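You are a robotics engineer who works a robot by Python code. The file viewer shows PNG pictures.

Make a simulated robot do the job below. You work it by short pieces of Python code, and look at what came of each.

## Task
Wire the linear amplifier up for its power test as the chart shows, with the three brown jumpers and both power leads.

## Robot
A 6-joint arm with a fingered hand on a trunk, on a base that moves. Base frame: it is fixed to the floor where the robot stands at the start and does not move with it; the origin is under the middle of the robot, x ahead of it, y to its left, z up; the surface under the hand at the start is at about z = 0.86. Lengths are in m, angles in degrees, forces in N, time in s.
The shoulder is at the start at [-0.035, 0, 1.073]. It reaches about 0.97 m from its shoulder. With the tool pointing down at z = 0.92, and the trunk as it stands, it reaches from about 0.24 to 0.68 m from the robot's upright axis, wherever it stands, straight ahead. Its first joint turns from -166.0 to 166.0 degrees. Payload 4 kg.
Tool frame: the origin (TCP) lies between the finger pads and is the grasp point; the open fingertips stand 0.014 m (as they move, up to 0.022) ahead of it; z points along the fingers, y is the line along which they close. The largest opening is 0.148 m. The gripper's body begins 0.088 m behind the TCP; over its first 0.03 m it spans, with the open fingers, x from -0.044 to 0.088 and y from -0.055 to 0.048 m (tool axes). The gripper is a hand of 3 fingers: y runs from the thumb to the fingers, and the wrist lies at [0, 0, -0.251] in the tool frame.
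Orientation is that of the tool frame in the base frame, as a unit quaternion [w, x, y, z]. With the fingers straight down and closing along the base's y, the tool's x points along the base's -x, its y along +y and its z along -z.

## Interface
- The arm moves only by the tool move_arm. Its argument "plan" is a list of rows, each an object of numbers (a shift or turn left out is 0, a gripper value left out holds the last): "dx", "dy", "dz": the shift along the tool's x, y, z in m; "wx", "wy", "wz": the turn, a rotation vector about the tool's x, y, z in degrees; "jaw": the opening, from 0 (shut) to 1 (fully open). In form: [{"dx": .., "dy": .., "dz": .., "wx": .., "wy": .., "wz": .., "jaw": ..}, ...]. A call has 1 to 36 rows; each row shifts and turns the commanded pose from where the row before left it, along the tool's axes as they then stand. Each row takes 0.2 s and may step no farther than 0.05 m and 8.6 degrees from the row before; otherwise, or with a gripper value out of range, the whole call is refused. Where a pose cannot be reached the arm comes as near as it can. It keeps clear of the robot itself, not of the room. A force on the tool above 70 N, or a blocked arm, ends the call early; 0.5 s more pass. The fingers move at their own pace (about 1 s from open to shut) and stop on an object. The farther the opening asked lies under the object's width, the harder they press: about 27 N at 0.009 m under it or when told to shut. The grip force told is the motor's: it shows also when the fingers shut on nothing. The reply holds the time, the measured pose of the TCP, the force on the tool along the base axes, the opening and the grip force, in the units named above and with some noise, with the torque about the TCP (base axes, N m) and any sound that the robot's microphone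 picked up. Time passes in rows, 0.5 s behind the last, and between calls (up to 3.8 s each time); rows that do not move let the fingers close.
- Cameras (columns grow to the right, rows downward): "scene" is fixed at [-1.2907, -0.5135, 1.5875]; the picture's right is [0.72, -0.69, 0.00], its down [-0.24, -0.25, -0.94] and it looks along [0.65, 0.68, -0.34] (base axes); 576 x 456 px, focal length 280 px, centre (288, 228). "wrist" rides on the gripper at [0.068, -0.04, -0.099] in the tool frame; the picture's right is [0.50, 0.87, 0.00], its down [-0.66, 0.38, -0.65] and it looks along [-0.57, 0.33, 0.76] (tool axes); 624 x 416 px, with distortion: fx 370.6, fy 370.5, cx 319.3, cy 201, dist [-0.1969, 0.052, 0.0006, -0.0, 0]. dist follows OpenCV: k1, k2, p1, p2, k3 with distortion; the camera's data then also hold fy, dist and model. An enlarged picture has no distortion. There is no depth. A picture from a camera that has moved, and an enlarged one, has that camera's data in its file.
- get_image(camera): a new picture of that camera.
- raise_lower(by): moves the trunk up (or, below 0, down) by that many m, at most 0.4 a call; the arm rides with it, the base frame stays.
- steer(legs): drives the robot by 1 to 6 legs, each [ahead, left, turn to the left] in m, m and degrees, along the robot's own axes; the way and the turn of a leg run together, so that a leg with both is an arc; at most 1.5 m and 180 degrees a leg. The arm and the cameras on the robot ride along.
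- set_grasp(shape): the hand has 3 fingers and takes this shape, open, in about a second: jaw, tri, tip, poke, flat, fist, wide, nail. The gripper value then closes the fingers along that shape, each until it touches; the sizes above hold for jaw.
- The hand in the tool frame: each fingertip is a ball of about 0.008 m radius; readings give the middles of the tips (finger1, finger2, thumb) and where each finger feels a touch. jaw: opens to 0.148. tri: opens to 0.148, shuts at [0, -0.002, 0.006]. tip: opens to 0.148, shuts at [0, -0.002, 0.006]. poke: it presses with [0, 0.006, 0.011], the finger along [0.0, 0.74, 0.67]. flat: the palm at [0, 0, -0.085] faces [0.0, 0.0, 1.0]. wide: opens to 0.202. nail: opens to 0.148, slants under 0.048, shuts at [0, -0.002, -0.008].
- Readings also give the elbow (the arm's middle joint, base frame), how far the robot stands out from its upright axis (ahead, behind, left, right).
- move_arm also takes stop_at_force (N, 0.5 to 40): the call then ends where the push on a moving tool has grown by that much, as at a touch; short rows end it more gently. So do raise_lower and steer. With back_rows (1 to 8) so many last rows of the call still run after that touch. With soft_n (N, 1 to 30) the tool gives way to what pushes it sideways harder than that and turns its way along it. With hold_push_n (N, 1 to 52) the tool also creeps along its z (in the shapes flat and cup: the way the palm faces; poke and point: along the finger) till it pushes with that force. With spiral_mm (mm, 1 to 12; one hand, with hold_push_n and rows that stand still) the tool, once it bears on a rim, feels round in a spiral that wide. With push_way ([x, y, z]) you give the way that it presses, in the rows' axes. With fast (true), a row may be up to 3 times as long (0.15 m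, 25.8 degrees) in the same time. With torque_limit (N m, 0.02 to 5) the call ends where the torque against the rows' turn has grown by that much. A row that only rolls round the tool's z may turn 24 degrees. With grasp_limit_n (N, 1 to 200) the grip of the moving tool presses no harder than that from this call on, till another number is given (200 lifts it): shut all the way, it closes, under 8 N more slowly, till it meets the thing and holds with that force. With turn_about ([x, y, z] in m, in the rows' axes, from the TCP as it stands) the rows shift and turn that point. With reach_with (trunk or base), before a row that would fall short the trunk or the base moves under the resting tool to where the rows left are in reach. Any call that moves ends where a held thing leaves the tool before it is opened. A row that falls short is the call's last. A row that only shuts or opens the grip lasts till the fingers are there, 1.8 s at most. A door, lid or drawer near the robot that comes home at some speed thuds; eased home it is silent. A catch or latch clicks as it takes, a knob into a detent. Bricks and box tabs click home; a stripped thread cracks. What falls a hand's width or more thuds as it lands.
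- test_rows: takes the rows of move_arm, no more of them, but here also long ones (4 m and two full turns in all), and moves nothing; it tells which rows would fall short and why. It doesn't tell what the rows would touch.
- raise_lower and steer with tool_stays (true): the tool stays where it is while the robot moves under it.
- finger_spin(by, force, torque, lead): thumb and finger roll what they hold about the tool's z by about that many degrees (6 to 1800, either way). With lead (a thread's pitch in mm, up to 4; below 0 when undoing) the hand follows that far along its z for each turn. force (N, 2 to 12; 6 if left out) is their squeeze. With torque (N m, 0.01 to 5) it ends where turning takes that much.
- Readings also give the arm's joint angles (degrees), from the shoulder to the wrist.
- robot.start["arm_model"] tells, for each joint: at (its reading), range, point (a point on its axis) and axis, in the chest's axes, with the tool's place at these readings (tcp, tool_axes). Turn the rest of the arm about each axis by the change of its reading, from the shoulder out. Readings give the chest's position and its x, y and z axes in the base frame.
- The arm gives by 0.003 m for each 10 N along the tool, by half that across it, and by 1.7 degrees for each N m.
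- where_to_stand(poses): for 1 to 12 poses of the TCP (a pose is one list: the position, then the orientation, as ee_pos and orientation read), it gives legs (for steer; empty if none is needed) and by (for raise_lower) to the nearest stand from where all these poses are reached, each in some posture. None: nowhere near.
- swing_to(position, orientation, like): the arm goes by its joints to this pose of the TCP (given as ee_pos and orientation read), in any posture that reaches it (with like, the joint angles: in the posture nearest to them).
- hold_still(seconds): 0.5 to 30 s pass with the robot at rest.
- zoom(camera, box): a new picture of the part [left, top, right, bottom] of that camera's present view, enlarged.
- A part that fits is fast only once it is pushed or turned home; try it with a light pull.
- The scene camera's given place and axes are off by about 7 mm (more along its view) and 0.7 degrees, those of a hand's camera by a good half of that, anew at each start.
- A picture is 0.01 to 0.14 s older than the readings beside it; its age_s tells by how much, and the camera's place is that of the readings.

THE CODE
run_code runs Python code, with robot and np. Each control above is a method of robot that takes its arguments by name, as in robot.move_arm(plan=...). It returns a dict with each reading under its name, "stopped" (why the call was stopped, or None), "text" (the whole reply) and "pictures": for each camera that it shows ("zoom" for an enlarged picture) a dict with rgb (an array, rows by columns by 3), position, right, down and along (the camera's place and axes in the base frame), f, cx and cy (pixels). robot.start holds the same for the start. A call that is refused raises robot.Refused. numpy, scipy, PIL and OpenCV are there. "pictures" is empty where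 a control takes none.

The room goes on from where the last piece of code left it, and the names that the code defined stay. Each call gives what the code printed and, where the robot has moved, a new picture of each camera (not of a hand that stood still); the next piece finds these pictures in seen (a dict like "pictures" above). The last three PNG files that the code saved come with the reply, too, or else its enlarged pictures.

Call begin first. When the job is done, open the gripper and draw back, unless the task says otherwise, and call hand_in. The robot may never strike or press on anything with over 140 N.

Request:
begin()

```text
The code runs in /workdir/runs/start0.
t: 0.0
ee_pos: [0.3725, -0.1101, 1.219]
orientation: [0.0, 0.0, 1.0, 0.0]
contact_force: [-0.5, -0.1, 0.6]
wrist_torque: [0.02, 0.02, 0.01]
width: 0.148
grip_force: 0.1
shape: jaw
fingertips: [[0.071, 0.0408, 0.0062], [-0.0707, 0.0414, 0.0061], [-0.0004, -0.0822, 0.0056]]
joint angles: [18.3, -3.3, 0.0, 85.6, 3.0, 88.5, -108.1]
elbow: [0.0446, -0.0047, 1.4403]
trunk travel left (down, up): [-0.225, 0.092]
robot x, y, heading: [-0.0015, -0.0023, 0.4]
stands out: [0.456, 0.302, 0.355, 0.26]
chest position: [-0.064, 0.0004, 1.0785]
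chest axes: [[0.9857, 0.0, -0.1686], [0.0, 1.0, 0.0], [0.1686, 0.0, 0.9857]]
at 0 s; pictures: scene, wrist
```

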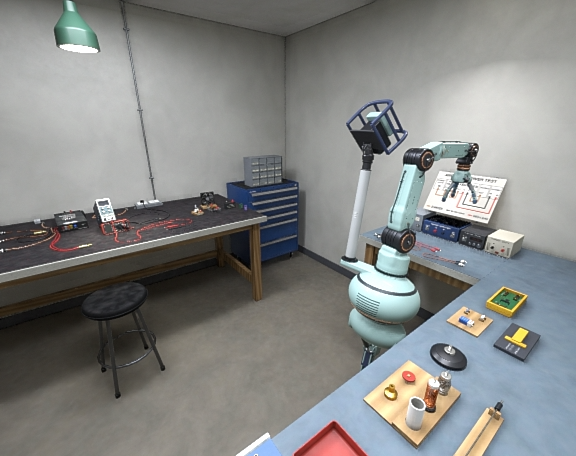

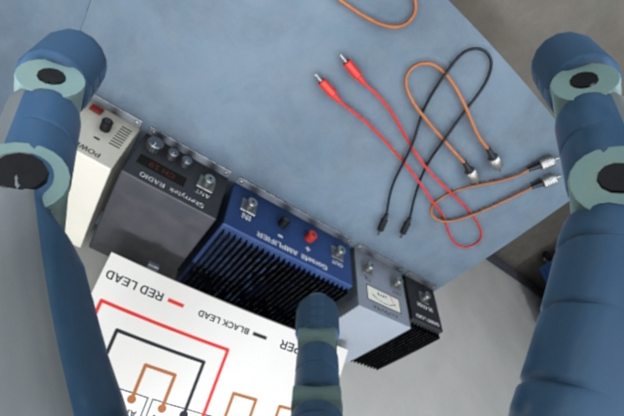

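```python
print(robot.start.keys())
print(robot.start['arm_model'])
for c,p in robot.start['pictures'].items():
    print(c,{k:v for k,v in p.items() if k!='rgb'})
r=robot.zoom(camera='scene',box=[410,160,530,255])
from PIL import Image
Image.fromarray(r['pictures']['zoom']['rgb']).save('a.png')
r=robot.zoom(camera='scene',box=[380,205,500,300])
Image.fromarray(r['pictures']['zoom']['rgb']).save('b.png')
print(r['text'])
print({k:v for k,v in r['pictures']['zoom'].items() if k!='rgb'})
```

```text
dict_keys(['stopped', 'text', 't', 'ee_pos', 'orientation', 'contact_force', 'wrist_torque', 'width', 'grip_force', 'shape', 'fingertips', 'joint angles', 'elbow', 'trunk travel left (down, up)', 'robot x, y, heading', 'stands out', 'chest position', 'chest axes', 'pictures', 'arm_model'])
{'at': [18.26, -3.34, 0.0, 85.55, 3.04, 88.54, -108.09], 'range': [[-164.0, 164.0], [-84.0, 118.0], [0.0, 0.0], [2.0, 147.0], [-164.0, 164.0], [-115.0, 115.0], [-172.0, 172.0]], 'point': [[0.03, 0.0, -0.1675], [0.03, 0.0, 0.0], [0.0238, 0.0021, 0.1121], [0.0453, -0.005, 0.376], [0.1445, -0.0378, 0.4286], [0.3656, -0.1107, 0.4605], [0.3774, -0.1107, 0.3915]], 'axis': [[0.0, 0.0, -1.0], [0.3133, 0.9497, 0.0], [0.0, 0.0, 0.0], [0.3133, 0.9497, 0.0], [0.9409, -0.3104, 0.1355], [0.306, 0.9506, 0.0525], [0.169, 0.0, -0.9856]], 'slides': [False, False, False, False, False, False, False], 'tcp': [0.4079, -0.1107, 0.2134], 'tool_axes': [[-0.9856, 0.0, -0.169], [0.0, 1.0, 0.0], [0.169, 0.0, -0.9856]]}
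scene {'position': array([-1.2907, -0.5135,  1.5875]), 'right': array([ 0.7233, -0.6905,  0.    ]), 'down': array([-0.2375, -0.2488, -0.939 ]), 'along': array([ 0.6484,  0.6792, -0.344 ]), 'f': 280.2, 'cx': 288.0, 'cy': 228.0, 'age_s': 0.031}
wrist {'position': array([ 0.3072, -0.15  ,  1.3194]), 'right': array([-5.001e-01,  8.659e-01, -5.000e-04]), 'down': array([0.6552, 0.3787, 0.6537]), 'along': array([ 0.5662,  0.3266, -0.7568]), 'f': 370.6, 'cx': 319.3, 'cy': 201.0, 'fy': 370.5, 'dist': array([-0.1969,  0.052 ,  0.0006, -0.    ,  0.    ]), 'model': 'radial', 'age_s': 0.051}
4.80 times; it has an f, cx and cy of its own
{'position': array([-1.2907, -0.5135,  1.5875]), 'right': array([ 0.7233, -0.6905,  0.    ]), 'down': array([-0.2375, -0.2488, -0.939 ]), 'along': array([ 0.6484,  0.6792, -0.344 ]), 'f': 1344.9, 'cx': -441.6, 'cy': 110.4, 'age_s': 0.031}
at 0 s; pictures: a.png, b.png
```

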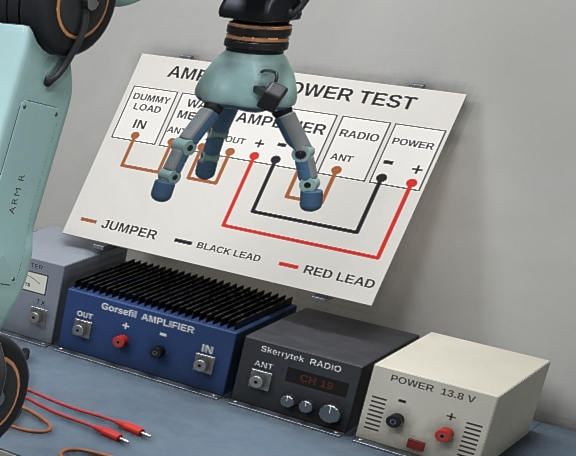

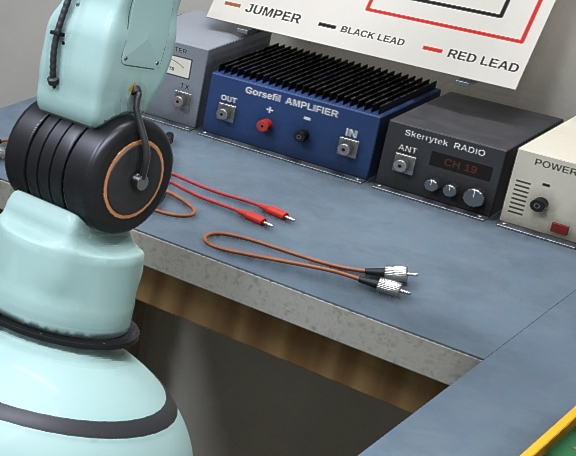

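```python
import numpy as np, cv2, time
from PIL import Image, ImageDraw
from scipy.spatial.transform import Rotation as Rot
np.set_printoptions(precision=4,suppress=True,linewidth=150)
def q2R(q): return Rot.from_quat([q[1],q[2],q[3],q[0]]).as_matrix()
def R2q(R):
    q=Rot.from_matrix(R).as_quat(); return [float(q[3]),float(q[0]),float(q[1]),float(q[2])]
def ray(p,u,v):
    if 'dist' in p and p.get('dist') is not None:
        K=np.array([[p['f'],0,p['cx']],[0,p.get('fy',p['f']),p['cy']],[0,0,1]])
        xy=cv2.undistortPointsIter(np.array([[[u,v]]],float),K,np.array(p['dist'],float),None,None,(3,50,1e-9))[0,0]
    else: xy=[(u-p['cx'])/p['f'],(v-p['cy'])/p['f']]
    d=p['right']*xy[0]+p['down']*xy[1]+p['along']
    return np.array(p['position']),d/np.linalg.norm(d)
def onz(p,u,v,z):
    o,d=ray(p,u,v); return o+d*(z-o[2])/d[2]
def proj(p,X):
    X=np.atleast_2d(X)-p['position']
    c=np.stack([X@p['right'],X@p['down'],X@p['along']],1)
    if 'dist' in p and p.get('dist') is not None:
        K=np.array([[p['f'],0,p['cx']],[0,p.get('fy',p['f']),p['cy']],[0,0,1]])
        return cv2.projectPoints(c,np.zeros(3),np.zeros(3),K,np.array(p['dist'],float))[0][:,0]
    return np.stack([c[:,0]/c[:,2]*p['f']+p['cx'],c[:,1]/c[:,2]*p['f']+p['cy']],1)
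def tri(rays):
    A=np.zeros((3,3));b=np.zeros(3)
    for o,d in rays:
        M=np.eye(3)-np.outer(d,d);A+=M;b+=M@o
    X=np.linalg.solve(A,b)
    return X,[float(np.linalg.norm((np.eye(3)-np.outer(d,d))@(X-o))) for o,d in rays]
def zm(box,name=None,cam='wrist'):
    r=robot.zoom(camera=cam,box=[int(b) for b in box]);p=r['pictures']['zoom']
    if name: Image.fromarray(p['rgb']).save(name+'.png')
    return p
W0=robot.start['pictures']['wrist']
z1=zm([360,20,580,260],'a'); z2=zm([60,80,260,260],'b'); z3=zm([220,170,460,380],'c')
print(z1['rgb'].shape,z2['rgb'].shape,{k:v for k,v in z1.items() if k!='rgb'})
for n,uv in dict(r1=(320,80),r2=(343,58),b1=(380,232),b2=(402,236),j1=(473,178),j2=(496,163),k1=(550,162),k2=(550,181),edge1=(450,0),edge2=(550,110)).items():
    print(n,onz(W0,*uv,0.865))
```

```text
(414, 624, 3) (414, 624, 3) {'position': array([ 0.3072, -0.15  ,  1.3194]), 'right': array([-0.5001,  0.8659, -0.0005]), 'down': array([0.6552, 0.3787, 0.6537]), 'along': array([ 0.5662,  0.3266, -0.7568]), 'f': 551.6, 'cx': 54.1, 'cy': 315.9, 'age_s': 0.051}
r1 [ 0.4687 -0.0559  0.865 ]
r2 [ 0.4287 -0.046   0.865 ]
b1 [0.6561 0.1745 0.865 ]
b2 [0.6448 0.2153 0.865 ]
j1 [0.4829 0.2335 0.865 ]
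j2 [0.4417 0.2451 0.865 ]
k1 [0.3902 0.325  0.865 ]
k2 [0.4153 0.3583 0.865 ]
edge1 [0.3008 0.0229 0.865 ]
edge2 [0.3295 0.2477 0.865 ]
at 0 s; pictures: a.png, b.png, c.png
```

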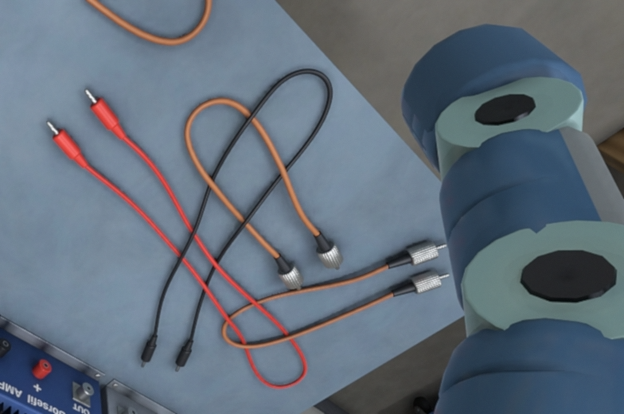

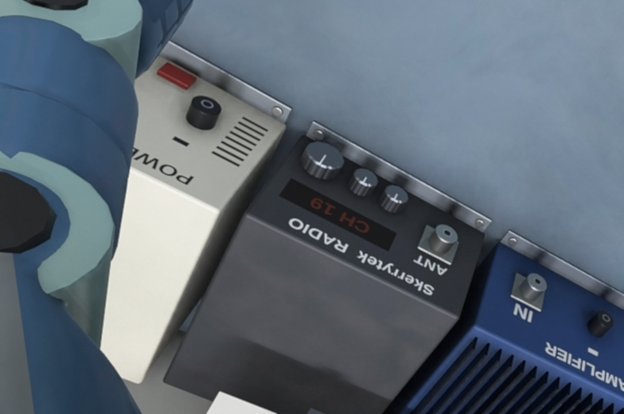

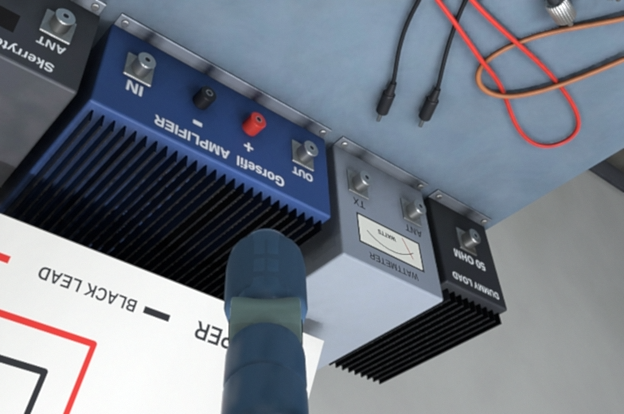

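```python
S={'r':robot.start}
def upd(r):
    if 'ee_pos' in r: S['r']=r
    return r
def pose():
    r=S['r']; return np.array(r['ee_pos'],float),q2R(r['orientation'])
def brief(r=None):
    r=r or S['r']
    print('t',r['t'],'pos',np.array(r['ee_pos']),'F',r['contact_force'],'T',r['wrist_torque'],'w',r['width'],'g',r['grip_force'],'stop',r['stopped'])
def Rz(a): return Rot.from_euler('z',a,degrees=True).as_matrix()
def Ry(a): return Rot.from_euler('y',a,degrees=True).as_matrix()
def Rx(a): return Rot.from_euler('x',a,degrees=True).as_matrix()
RD=np.diag([-1.,1,-1])
def ori(yaw=0,tilt=0,roll=0):
    # tilt>0: fingers point forward (heading yaw), roll about heading axis
    return Rz(yaw)@Rx(roll)@Ry(-tilt)@RD
def rows_to(p0,R0,p1,R1,step=0.04,ang=7.5,jaw=None,nmin=1):
    rv=Rot.from_matrix(R0.T@R1).as_rotvec()
    n=max(nmin,int(np.ceil(np.linalg.norm(p1-p0)/step)),int(np.ceil(np.degrees(np.linalg.norm(rv))/ang)))
    rows=[];R=R0.copy();dR=Rot.from_rotvec(rv/n).as_matrix();w=np.degrees(rv/n)
    for i in range(n):
        d=R.T@(p1-p0)/n
        row=dict(dx=float(d[0]),dy=float(d[1]),dz=float(d[2]),wx=float(w[0]),wy=float(w[1]),wz=float(w[2]))
        if jaw is not None: row['jaw']=float(jaw)
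        rows.append(row);R=R@dR
    return rows
def go(p=None,R=None,step=0.04,ang=7.5,jaw=None,quiet=False,**kw):
    p0,R0=pose()
    p1=p0 if p is None else np.array(p,float); R1=R0 if R is None else R
    rows=rows_to(p0,R0,p1,R1,step,ang,jaw)
    for i in range(0,len(rows),36):
        r=upd(robot.move_arm(plan=rows[i:i+36],**kw))
        if r['stopped']: break
    if not quiet or r['stopped']: brief(r)
    pe,Re=pose()
    e=np.linalg.norm(pe-p1);ea=np.degrees(Rot.from_matrix(Re.T@R1).magnitude())
    if e>0.003 or ea>1.5: print('  off by',round(e,4),round(ea,2))
    return r
def test(p,R):
    p0,R0=pose()
    r=robot.test_rows(plan=rows_to(p0,R0,np.array(p,float),R)[:36]); return r['text']
PIC={}
def snap(name,cam='wrist'):
    p=robot.get_image(camera=cam)['pictures'][cam];PIC[name]=p;return p
def show(p,name,rot=False,scale=1):
    im=Image.fromarray(p['rgb'])
    if scale!=1: im=im.resize((int(im.width*scale),int(im.height*scale)),Image.LANCZOS)
    if rot: im=im.rotate(180)
    im.save(name+'.png')
print(test([0.36,0.0,1.2],ori(-30,15)))
r=go([0.36,0.0,1.2],ori(-30,15))
print(r['text'])
```

```text
every row is in reach
fingertips at the last pose, as now bent (base frame): [[0.324, 0.068, 1.176], [0.442, 0.0, 1.213], [0.322, -0.072, 1.194]]
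t 1.4 pos [ 0.3589 -0.0019  1.2025] F [-0.2, 0.8, 0.8] T [0.0, 0.01, -0.05] w 0.148 g 0.1 stop None
  off by 0.0033 0.43
t: 1.4
ee_pos: [0.3589, -0.0019, 1.2025]
orientation: [0.129, 0.256, 0.957, -0.036]
contact_force: [-0.2, 0.8, 0.8]
wrist_torque: [0.0, 0.01, -0.05]
width: 0.148
grip_force: 0.1
shape: jaw
fingertips: [[0.071, 0.0408, 0.0062], [-0.0707, 0.0414, 0.0061], [-0.0004, -0.0822, 0.0056]]
joint angles: [-6.9, -16.8, 0.0, 104.2, -11.1, 71.0, -50.7]
elbow: [-0.0444, -0.0105, 1.4495]
joints allow a turn about the tool's z of: [220.0, -120.0]
trunk travel left (down, up): [-0.225, 0.092]
robot x, y, heading: [-0.0015, -0.0023, 0.4]
stands out: [0.451, 0.303, 0.355, 0.26]
chest position: [-0.0643, 0.0006, 1.0785]
chest axes: [[0.9857, 0.0, -0.1684], [0.0, 1.0, -0.0002], [0.1684, 0.0002, 0.9857]]
at 1 s; pictures: scene, wrist
```

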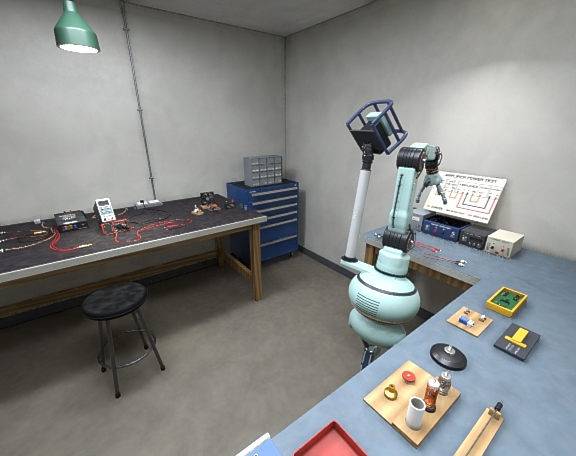

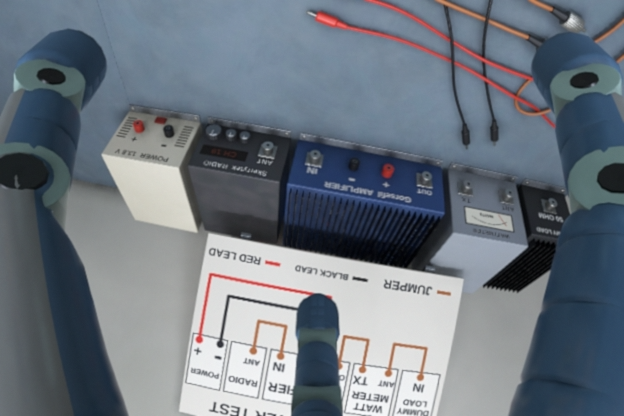

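```python
W1=snap('W1')
zc=zm([420,165,510,235],'a',cam='scene')
A1=zm([100,90,300,220]);A2=zm([280,120,460,240]);A3=zm([420,140,580,250])
C1=zm([170,220,470,416])
show(C1,'b',rot=True)
Image.fromarray(np.vstack([A1['rgb'],A2['rgb'],A3['rgb']])).save('c.png')
```

```text
at 1 s; pictures: a.png, b.png, c.png
```

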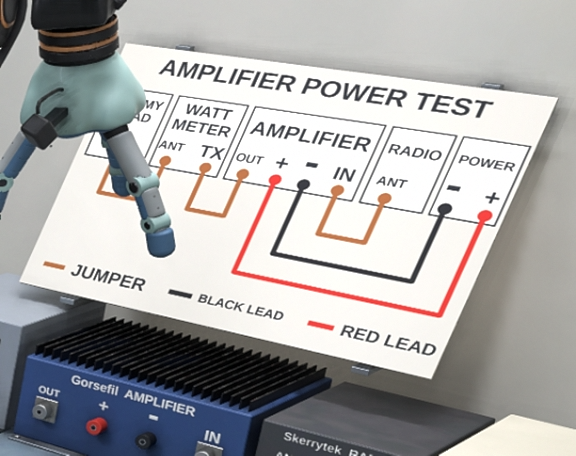

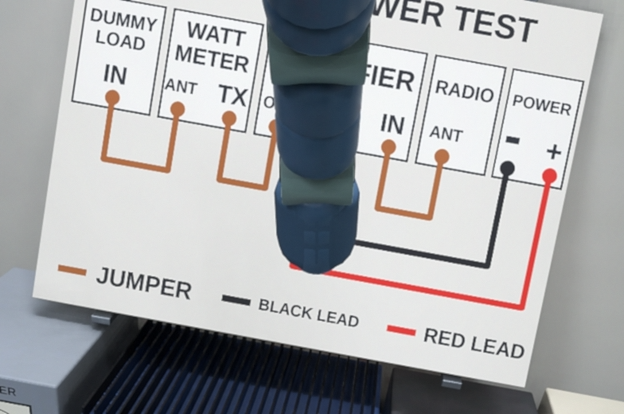

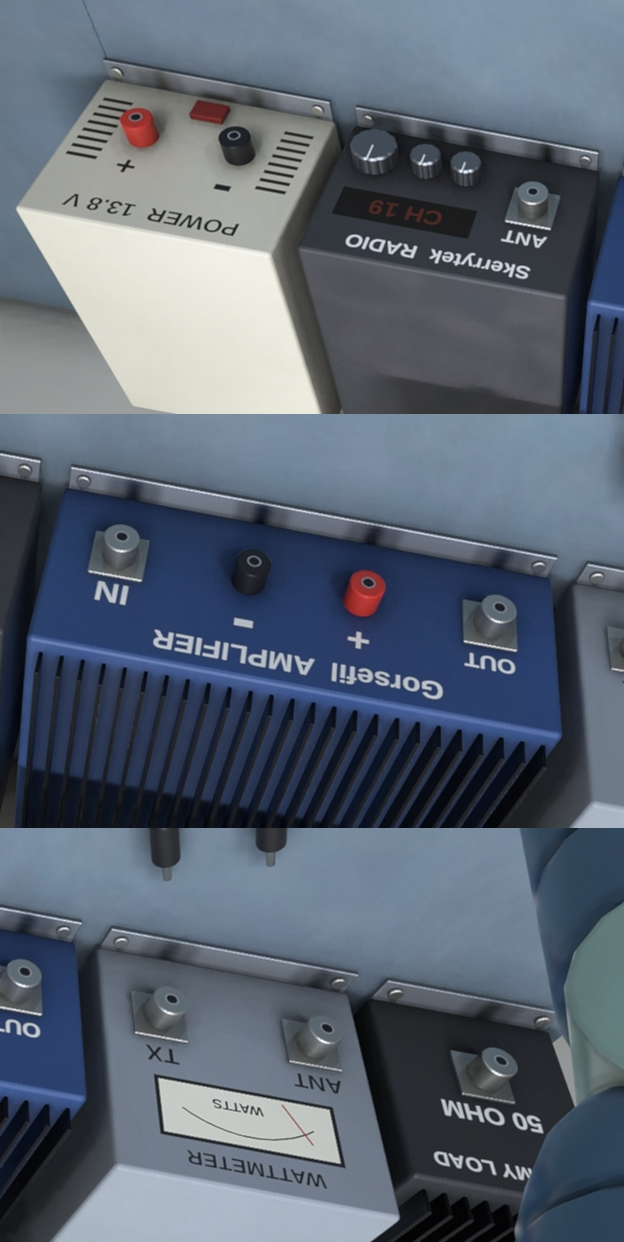

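```python
obs0={'Pp':[(A1,138,117)],'Pm':[(A1,234,135),(z2,207,103)],'RA':[(A1,534,191),(z2,447,234)],'AI':[(A2,121,536-414),(z2,537,283),(z3,147,61)],
'Am':[(A2,253,560-414),(z3,209,93)],'Ap':[(A2,368,582-414),(z3,260,119)],'AO':[(A2,499,607-414),(z3,311,149)],'TX':[(A3,172,999-828),(z3,365,180)],'WA':[(A3,327,1028-828),(z3,421,207)],'DL':[(A3,501,1060-828),(z3,476,238)]}
for k,o in obs0.items():
    if len(o)>1: print(k,*tri([ray(*x) for x in o]))
print(test([0.42,0.17,1.15],ori(-30,-20)))
r=go([0.42,0.17,1.15],ori(-30,-20))
```

```text
Pm [ 0.6435 -0.2891  0.8944] [0.0003233266978532241, 0.0003233266978532054]
RA [ 0.6671 -0.1266  0.8941] [0.0006665692539849906, 0.0006665692539849807]
AI [ 0.676  -0.0536  0.8962] [0.0010898288698853865, 0.0006342045565469523, 0.00045789854003640523]
Am [0.6836 0.0073 0.8957] [0.0003396600243138374, 0.0003396600243138143]
Ap [0.6881 0.0603 0.8981] [0.0002110745282046293, 0.00021107452820445975]
AO [0.7014 0.1224 0.8949] [0.0003079993906313145, 0.00030799939063130144]
TX [0.7163 0.1948 0.8911] [0.0007242410643963743, 0.0007242410643962498]
WA [0.7191 0.2654 0.8964] [0.0002506809714011405, 0.0002506809714012937]
DL [0.7322 0.3498 0.8958] [0.000415250423985923, 0.00041525042398585287]
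every row is in reach
fingertips at the last pose, as now bent (base frame): [[0.383, 0.241, 1.168], [0.499, 0.175, 1.118], [0.379, 0.101, 1.143]]
t 2.9 pos [0.4237 0.1703 1.1473] F [-0.1, 0.0, -0.8] T [0.02, -0.01, -0.01] w 0.148 g 0.1 stop None
  off by 0.0046 0.64
at 3 s; pictures: scene, wrist
```

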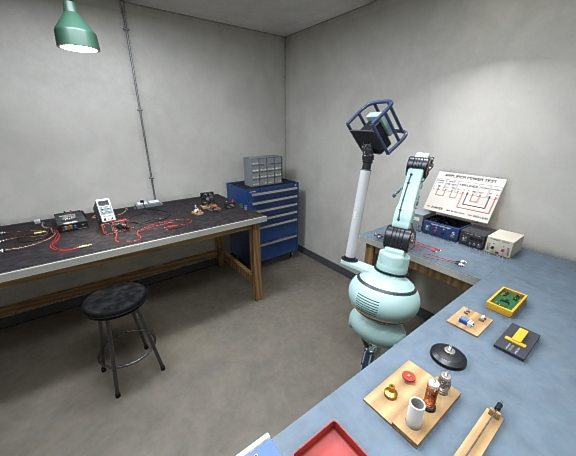

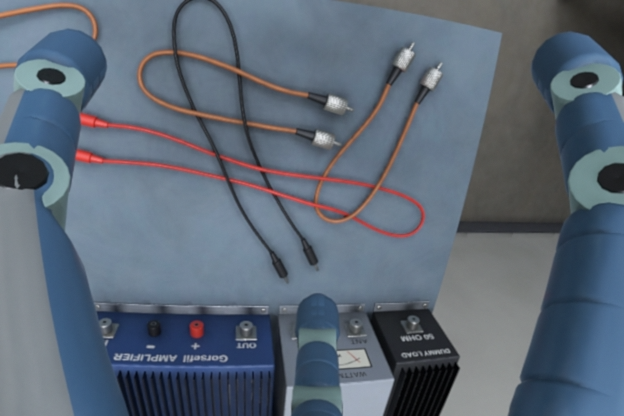

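```python
W2=snap('W2')
B1=zm([130,0,460,220],'a');B2=zm([290,30,450,150],'b');B3=zm([200,140,440,300],'c')
for n,uv in dict(j1tip=(354,112),j1back=(308,96),j2tip=(341,145),j2back=(296,132),k1tip=(413,42),k1back=(389,86),k2tip=(442,62),k2back=(416,103),b1tip=(288,283),b1back=(271,252),b2tip=(318,271),b2back=(303,239)).items():
    print(n,onz(W2,*uv,0.868))
print(onz(W2,500,32,0.86),onz(W2,435,300,0.86),onz(W2,330,0,0.86))
```

```text
j1tip [0.4489 0.2574 0.868 ]
j1back [0.4291 0.2067 0.868 ]
j2tip [0.4856 0.2424 0.868 ]
j2back [0.4675 0.1922 0.868 ]
k1tip [0.3734 0.3245 0.868 ]
k1back [0.4214 0.2976 0.868 ]
k2tip [0.3948 0.3612 0.868 ]
k2back [0.4412 0.3311 0.868 ]
b1tip [0.6628 0.1719 0.868 ]
b1back [0.6138 0.1539 0.868 ]
b2tip [0.6497 0.2117 0.868 ]
b2back [0.6003 0.1943 0.868 ]
[0.3571 0.4423 0.86  ] [0.7359 0.3912 0.86  ] [0.33   0.2342 0.86  ]
at 3 s; pictures: a.png, b.png, c.png
```

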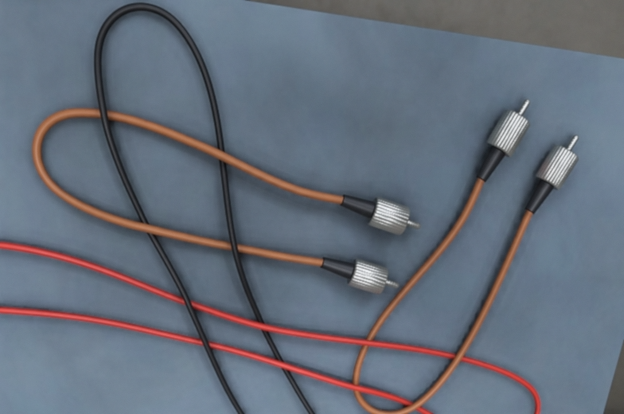

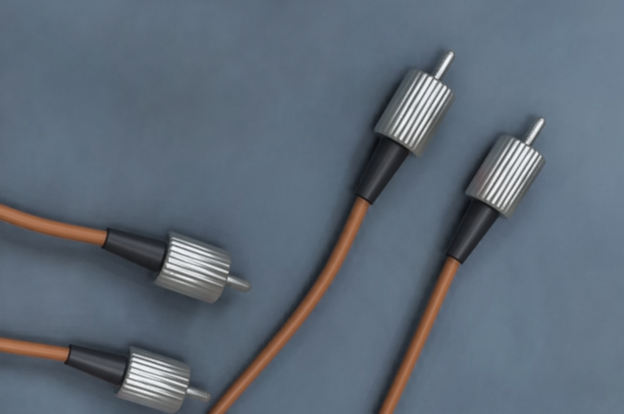

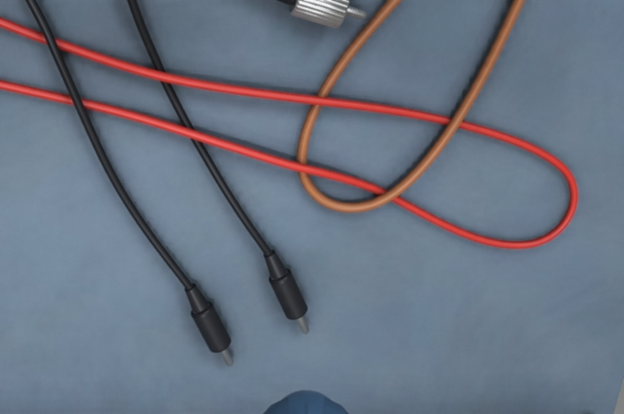

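```python
Ba=zm([160,40,270,140],'a');Bb=zm([200,130,304,200],'b');Bc=zm([300,165,404,235],'c')
```

```text
at 3 s; pictures: a.png, b.png, c.png
```

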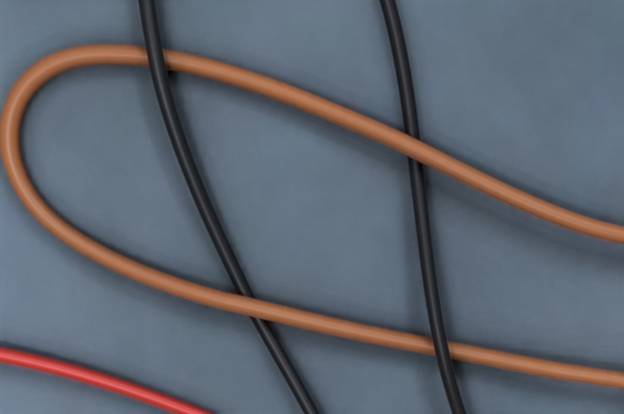

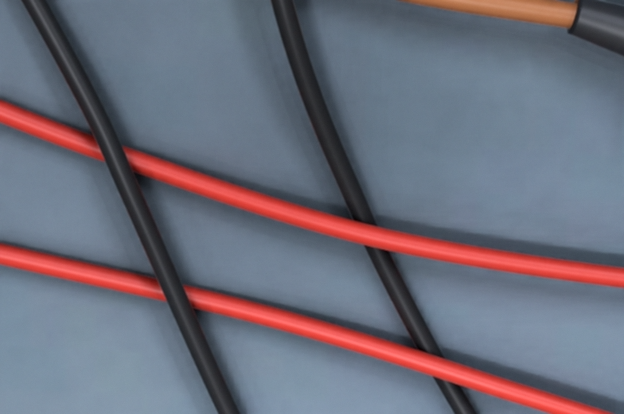

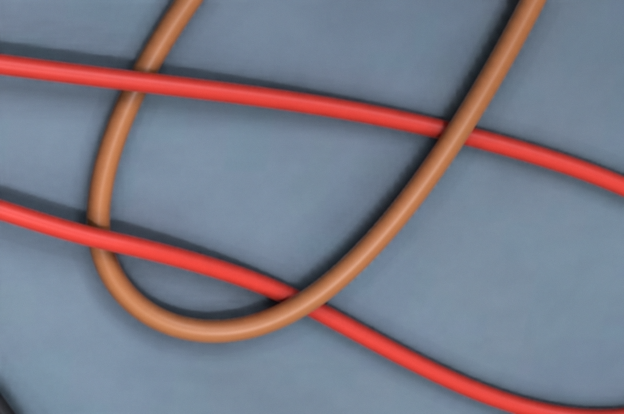

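```python
def jaw(j,n=1,**kw):
    return upd(robot.move_arm(plan=[dict(jaw=float(j))]*n,**kw))
ims=[]
for sh in ['jaw','tip','nail']:
    upd(robot.set_grasp(shape=sh))
    for j in [0.5,0.3,0.2,0.13,0.07,0.0]:
        r=jaw(j)
        print(sh,j,r['width'],r['grip_force'],r['fingertips'])
        if j in (0.3,0.13): ims.append(r['pictures']['wrist']['rgb'])
Image.fromarray(np.vstack([np.hstack(ims[i:i+2]) for i in (0,2,4)])).save('a.png')
print(r['text'])
```

```text
jaw 0.5 0.0723 0.0 [[0.0383, 0.0217, 0.0063], [-0.038, 0.0217, 0.0062], [0.0002, -0.0452, 0.006]]
jaw 0.3 0.0432 0.1 [[0.0249, 0.0148, 0.0058], [-0.0249, 0.0153, 0.0057], [-0.0001, -0.0299, 0.0061]]
Traceback (most recent call last):
  File "code8", line 10, in <module>
    if j in (0.3,0.13): ims.append(r['pictures']['wrist']['rgb'])
                                   ~~~~~~~~~~~~~^^^^^^^^^
KeyError: 'wrist'
at 7 s; pictures: scene, wrist
```

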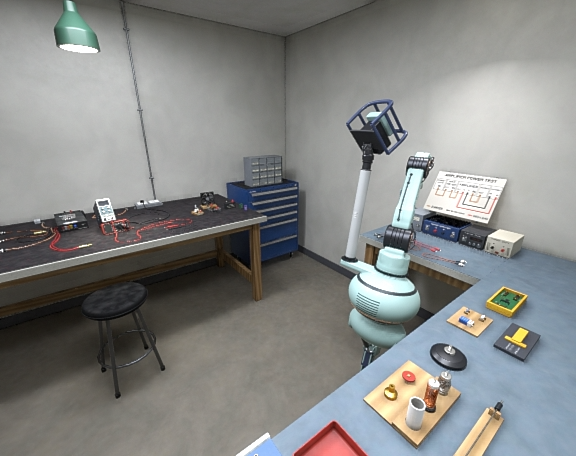

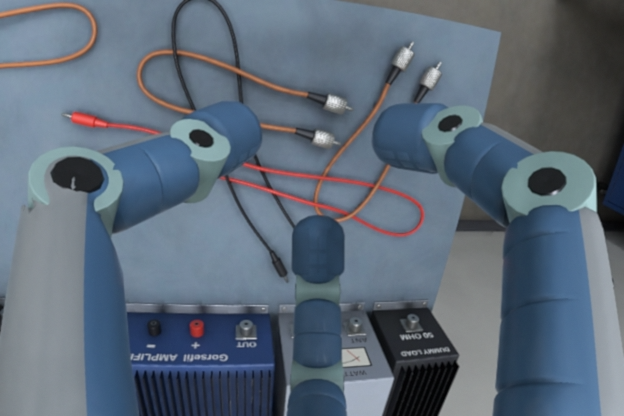

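```python
ims=[];sims=[]
for sh in ['jaw','tip','nail']:
    upd(robot.set_grasp(shape=sh))
    for j in [0.3,0.2,0.13,0.07,0.0]:
        r=jaw(j)
        print(sh,j,r['width'],r['grip_force'],r['fingertips'])
        if j in (0.2,0.07): ims.append(snap('t')['rgb'])
Image.fromarray(np.vstack([np.hstack(ims[i:i+2]) for i in (0,2,4)])).save('a.png')
print(r['text'])
```

```text
jaw 0.3 0.0425 0.0 [[0.0246, 0.0139, 0.0053], [-0.0251, 0.0138, 0.0059], [0.0008, -0.0302, 0.0063]]
jaw 0.2 0.0298 0.0 [[0.0186, 0.0097, 0.0052], [-0.0173, 0.0103, 0.0049], [-0.0001, -0.0216, 0.0056]]
jaw 0.13 0.0203 0.0 [[0.0112, 0.0071, 0.0031], [-0.009, 0.0051, 0.0028], [0.0003, -0.0134, 0.0038]]
jaw 0.07 0.0112 0.0 [[0.01, 0.0066, 0.0043], [-0.0092, 0.005, 0.0047], [0.0, -0.0117, 0.0048]]
jaw 0.0 0.0002 27.4 [[0.0065, 0.0038, 0.0053], [-0.0061, 0.0042, 0.0067], [0.0005, -0.0058, 0.0072]]
tip 0.3 0.0455 0.1 [[0.0244, 0.0153, 0.0048], [-0.0246, 0.0151, 0.0048], [0.0001, -0.0301, 0.0055]]
tip 0.2 0.0292 0.0 [[0.0191, 0.0116, 0.0054], [-0.0194, 0.0106, 0.006], [-0.0003, -0.0212, 0.0052]]
tip 0.13 0.0192 0.0 [[0.0112, 0.0055, 0.0041], [-0.0121, 0.0062, 0.0043], [0.0003, -0.0157, 0.0049]]
tip 0.07 0.0117 0.0 [[0.0102, 0.0061, 0.0055], [-0.011, 0.006, 0.0042], [0.0004, -0.0126, 0.005]]
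tip 0.0 0.0002 26.7 [[0.0048, 0.0046, 0.0059], [-0.0048, 0.004, 0.0067], [0.0001, -0.0049, 0.0068]]
nail 0.3 0.0411 0.1 [[0.0234, 0.0131, -0.0084], [-0.0226, 0.0129, -0.0092], [0.0003, -0.0288, -0.0073]]
nail 0.2 0.0293 0.1 [[0.0188, 0.0109, -0.0093], [-0.019, 0.0115, -0.0088], [0.0003, -0.0223, -0.0083]]
nail 0.13 0.018 0.2 [[0.0135, 0.0076, -0.0086], [-0.0141, 0.0074, -0.0087], [-0.0002, -0.0165, -0.0079]]
nail 0.07 0.0095 0.0 [[0.0114, 0.0068, -0.0077], [-0.0105, 0.0072, -0.0086], [-0.0006, -0.0131, -0.008]]
nail 0.0 0.0 27.3 [[0.0062, 0.0026, -0.0099], [-0.0065, 0.0033, -0.0092], [-0.0002, -0.0062, -0.0094]]
t: 29.5
ee_pos: [0.4237, 0.1704, 1.1475]
orientation: [-0.172, 0.254, 0.951, 0.046]
contact_force: [-0.4, 0.4, 0.3]
mean force: [0.37, 0.13, 0.0]
wrist_torque: [0.02, 0.01, -0.01]
width: 0.0
grip_force: 27.3
shape: nail
fingertips: [[0.0062, 0.0026, -0.0099], [-0.0065, 0.0033, -0.0092], [-0.0002, -0.0062, -0.0094]]
joint angles: [-14.9, 17.2, 0.0, 71.0, 12.0, 97.0, -45.2]
elbow: [0.1638, 0.0373, 1.3917]
joints allow a turn about the tool's z of: [210.0, -120.0]
trunk travel left (down, up): [-0.225, 0.092]
robot x, y, heading: [-0.0015, -0.0023, 0.4]
stands out: [0.556, 0.302, 0.355, 0.26]
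chest position: [-0.064, 0.0004, 1.0785]
chest axes: [[0.9857, 0.0, -0.1686], [0.0, 1.0, 0.0], [0.1686, 0.0, 0.9857]]
at 30 s; pictures: scene, wrist, a.png
```

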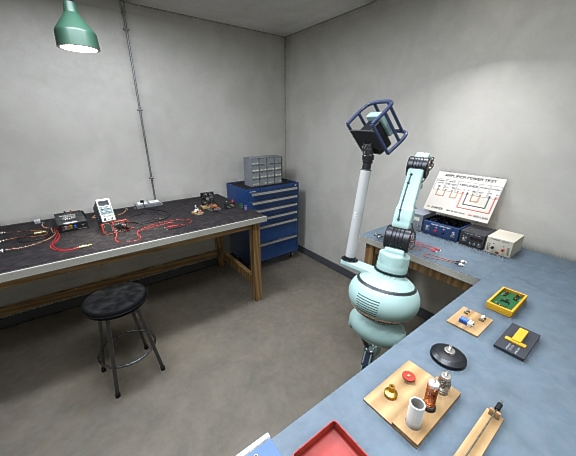

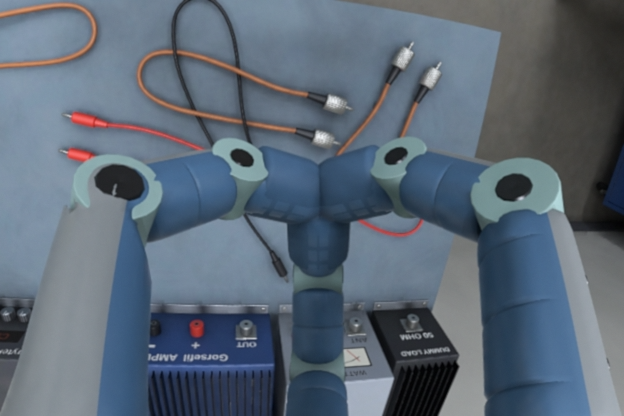

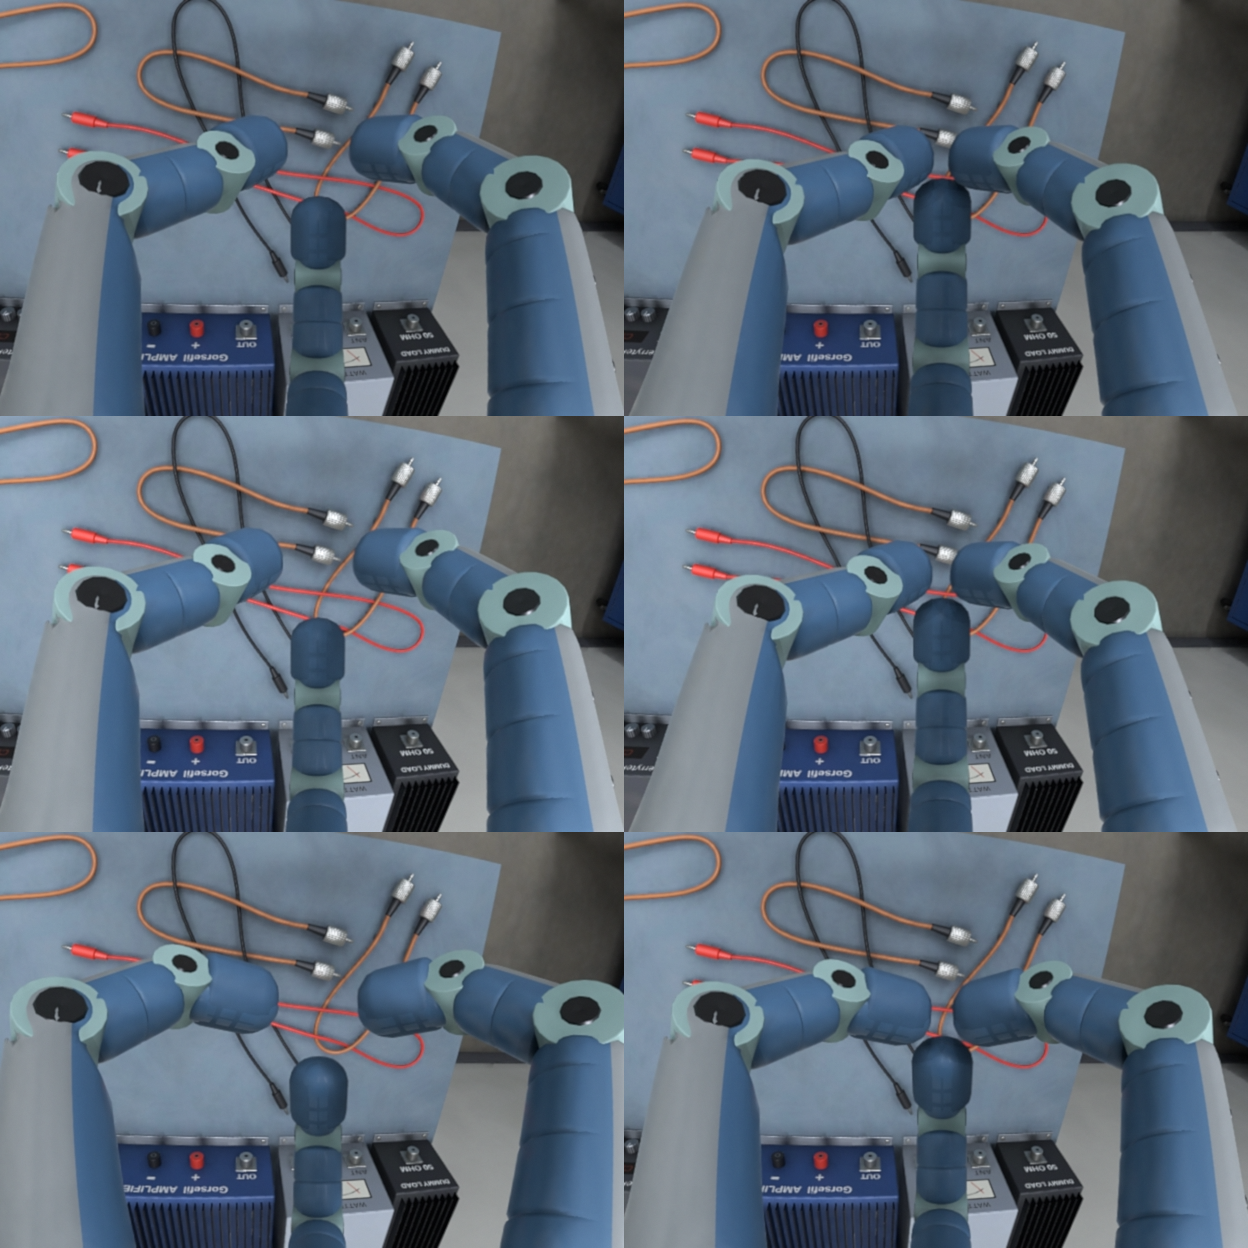

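```python
P=PIC['t'];p0,R0=pose()
def toolray(P,u,v,p0,R0):
    o,d=ray(P,u,v);return R0.T@(o-p0),R0.T@d
print('cam in tool',R0.T@(P['position']-p0),R0.T@P['right'],R0.T@P['down'],R0.T@P['along'])
def finger_pt(u,v,which,hw):
    o,d=toolray(P,u,v,p0,R0)
    if which=='t': n=np.array([1,0,0.]);e=np.array([0,-1,0.])
    else: n=np.array([0.5,-0.866,0]);e=np.array([0.866,0.5,0])
    X=o+d*(hw-o@n)/(d@n);return np.array([X@e,X[2]])
for nm,pts in dict(jaw02=[(227,150),(103,179),(426,134),(523,184)],jaw007=[(876-624,159),(764-624,186),(1020-624,145),(1139-624,192)],nail02=[(184,963-832),(59,1005-832),(452,969-832),(580,1011-832)],nail007=[(843-624,979-832),(720-624,1011-832),(1042-624,980-832),(1163-624,1013-832)]).items():
    print(nm,'DIP',finger_pt(*pts[0],'t',0.009),finger_pt(*pts[2],'f',0.009),'PIP',finger_pt(*pts[1],'t',0.01),finger_pt(*pts[3],'f',0.01))
upd(robot.set_grasp(shape='jaw'))
r=go([0.52,0.17,1.03],ori(-38,10))
```

```text
cam in tool [ 0.067  -0.0397 -0.1015] [ 0.5004  0.8658 -0.0005] [-0.6558  0.3787 -0.6531] [-0.5652  0.3272  0.7573]
jaw02 DIP [ 0.0344 -0.0194] [ 0.0381 -0.014 ] PIP [ 0.0561 -0.047 ] [ 0.0522 -0.0462]
jaw007 DIP [ 0.0273 -0.0185] [ 0.0292 -0.0129] PIP [ 0.049  -0.0449] [ 0.0499 -0.0474]
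nail02 DIP [ 0.0466 -0.0195] [ 0.0439 -0.0202] PIP [ 0.0639 -0.0501] [ 0.0621 -0.0507]
nail007 DIP [ 0.0367 -0.0197] [ 0.0347 -0.0186] PIP [ 0.0573 -0.0478] [ 0.0552 -0.0471]
t 31.9 pos [0.5194 0.1692 1.0322] F [0.2, -0.6, -0.4] T [0.02, -0.02, -0.01] w 0.1475 g 0.1 stop None
at 32 s; pictures: scene, wrist
```

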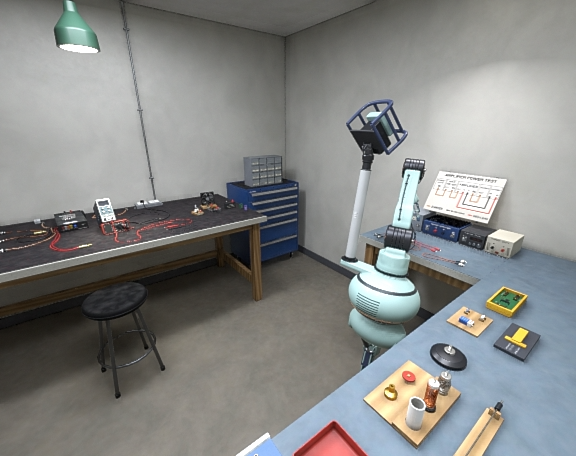

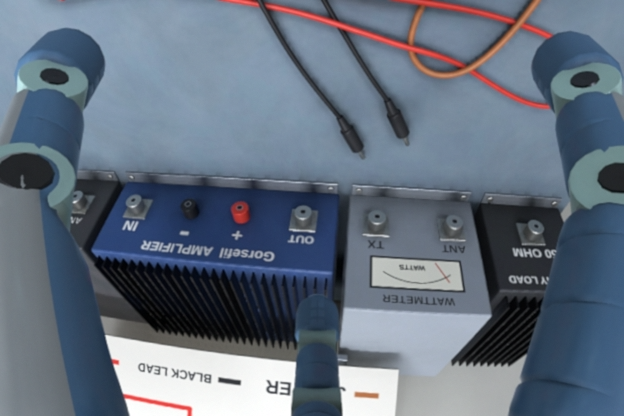

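```python
SK={k:tri([ray(*x) for x in o])[0] for k,o in obs0.items() if len(o)>1}
SK['Pp']=onz(A1,138,117,0.895)
def zoom_at(X,half=52,P=None):
    P=P or snap('cur')
    u,v=proj(P,X)[0]
    hw=half;hh=half*2/3
    if not(0<u<624 and 0<v<416): return None
    u=np.clip(u,hw,624-hw);v=np.clip(v,hh,416-hh)
    return zm([round(u-hw),round(v-hh),round(u+hw),round(v+hh)])
def crop(p,uv,h):
    im=cv2.copyMakeBorder(p['rgb'],h,h,h,h,cv2.BORDER_CONSTANT)
    u,v=int(round(uv[0])),int(round(uv[1]))
    u=int(np.clip(u,0,p['rgb'].shape[1]-1));v=int(np.clip(v,0,p['rgb'].shape[0]-1))
    return im[v:v+2*h,u:u+2*h].copy()
t0=time.time()
P=snap('V3');V={}
tiles=[]
for k in ['AI','Am','Ap','AO','TX','WA']:
    z=zoom_at(SK[k],P=P);V[k]=z
    tiles.append(cv2.resize(crop(z,proj(z,SK[k])[0],110),None,fx=1.5,fy=1.5,interpolation=cv2.INTER_CUBIC))
Image.fromarray(np.vstack([np.hstack(tiles[:3]),np.hstack(tiles[3:])])).save('a.png')
print(time.time()-t0)
p0,R0=pose();print(R0.T@(P['position']-p0),P['position'],[V[k]['position'] for k in V],[V[k]['f'] for k in V])
```

```text
7.454325199127197
[ 0.068  -0.0404 -0.1   ] [0.4279 0.1892 1.1188] [array([0.4279, 0.1892, 1.1188]), array([0.4279, 0.1892, 1.1188]), array([0.4279, 0.1892, 1.1188]), array([0.4279, 0.1892, 1.1188]), array([0.4279, 0.1892, 1.1188]), array([0.4279, 0.1892, 1.1188])] [1906.8, 2063.6, 2157.1, 2173.8, 2140.0, 2012.6]
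at 32 s; pictures: a.png
```

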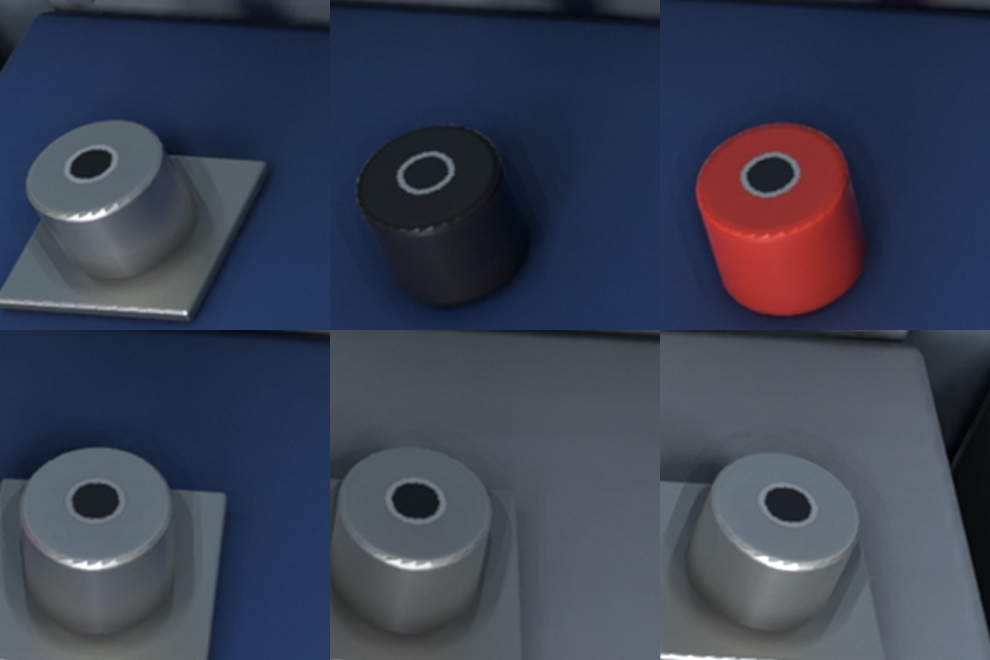

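```python
def find_hole(z,X,search=0.016):
    uv=proj(z,X)[0];dist=np.linalg.norm(X-z['position']);s=z['f']/dist
    g=cv2.GaussianBlur(z['rgb'][:,:,1].astype(np.float32),(0,0),0.8)
    res=[]
    for th in range(40,130,6):
        m=(g<th).astype(np.uint8)
        n,lab,st,cen=cv2.connectedComponentsWithStats(m,connectivity=4)
        for i in range(1,n):
            a=st[i,4];a0=np.pi*(0.0025*s)**2
            if not 0.25*a0<a<1.6*a0: continue
            if np.linalg.norm(cen[i]-uv)>search*s: continue
            ys,xs=np.nonzero(lab==i);C=np.cov(np.stack([xs,ys]));ev=np.sqrt(np.linalg.eigvalsh(C))*2
            fill=a/(np.pi*ev[0]*ev[1])
            if fill>0.975 and 0.8<ev[1]/(0.0025*s)<1.3 and ev[0]/ev[1]>0.3: res.append(cen[i])
    if len(res)<2: return None
    res=np.array(res);med=np.median(res,0);ok=np.linalg.norm(res-med,axis=1)<3
    if ok.sum()<2: return None
    return res[ok].mean(0)
OBS=[]
def meta(z): return {k:v for k,v in z.items() if k!='rgb'}
def survey(keys=None,tag=''):
    P=snap('cur');p0,R0=pose();got=[]
    for k in keys or SK:
        u,v=proj(P,SK[k])[0]
        if (SK[k]-P['position'])@P['along']<0.6*np.linalg.norm(SK[k]-P['position']): continue
        if not(70<u<560 and 30<v<390): continue
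        z=zoom_at(SK[k],P=P);h=find_hole(z,SK[k])
        if h is not None: OBS.append(dict(k=k,z=meta(z),uv=h,p=p0,R=R0,tag=tag));got.append(k)
    print(tag,got,'cam in tool',R0.T@(P['position']-p0))
def hold(s=0.5): return upd(robot.hold_still(seconds=s))
hold();survey(tag='v3')
views=[([0.56,0.28,1.0],ori(-10,20)),([0.56,0.22,1.02],ori(-55,15)),([0.56,0.10,1.0],ori(0,15)),([0.55,0.02,1.0],ori(-35,25))]
for i,(p,R) in enumerate(views):
    go(p,R);hold();survey(tag='s%d'%i)
```

```text
v3 ['RA', 'AI', 'Am', 'Ap', 'AO', 'TX', 'WA'] cam in tool [ 0.068  -0.0404 -0.1   ]
t 33.7 pos [0.5597 0.2805 0.9995] F [0.0, 0.9, -0.8] T [0.0, -0.01, -0.03] w 0.1475 g 0.1 stop None
s0 ['WA', 'DL'] cam in tool [ 0.0666 -0.0405 -0.1004]
t 35.9 pos [0.5623 0.2199 1.0194] F [-0.9, 0.8, -0.1] T [0.0, 0.01, -0.02] w 0.1475 g 0.1 stop None
s1 ['RA', 'AI', 'Am', 'Ap', 'AO', 'TX', 'WA'] cam in tool [ 0.0693 -0.0375 -0.1004]
t 38.4 pos [0.5592 0.1005 1.0001] F [-0.2, -0.8, 0.8] T [-0.01, -0.03, 0.01] w 0.1475 g 0.0 stop None
s2 ['Ap', 'AO', 'TX', 'WA', 'DL'] cam in tool [ 0.0681 -0.0408 -0.0989]
t 40.4 pos [0.5493 0.0198 0.9996] F [0.7, 0.2, -0.6] T [0.01, 0.05, 0.01] w 0.1475 g 0.2 stop None
s3 ['RA', 'AI', 'Am', 'Ap', 'AO'] cam in tool [ 0.0657 -0.0381 -0.0999]
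at 41 s; pictures: scene, wrist, 106_zoom.png, 107_zoom.png, 108_zoom.png
```

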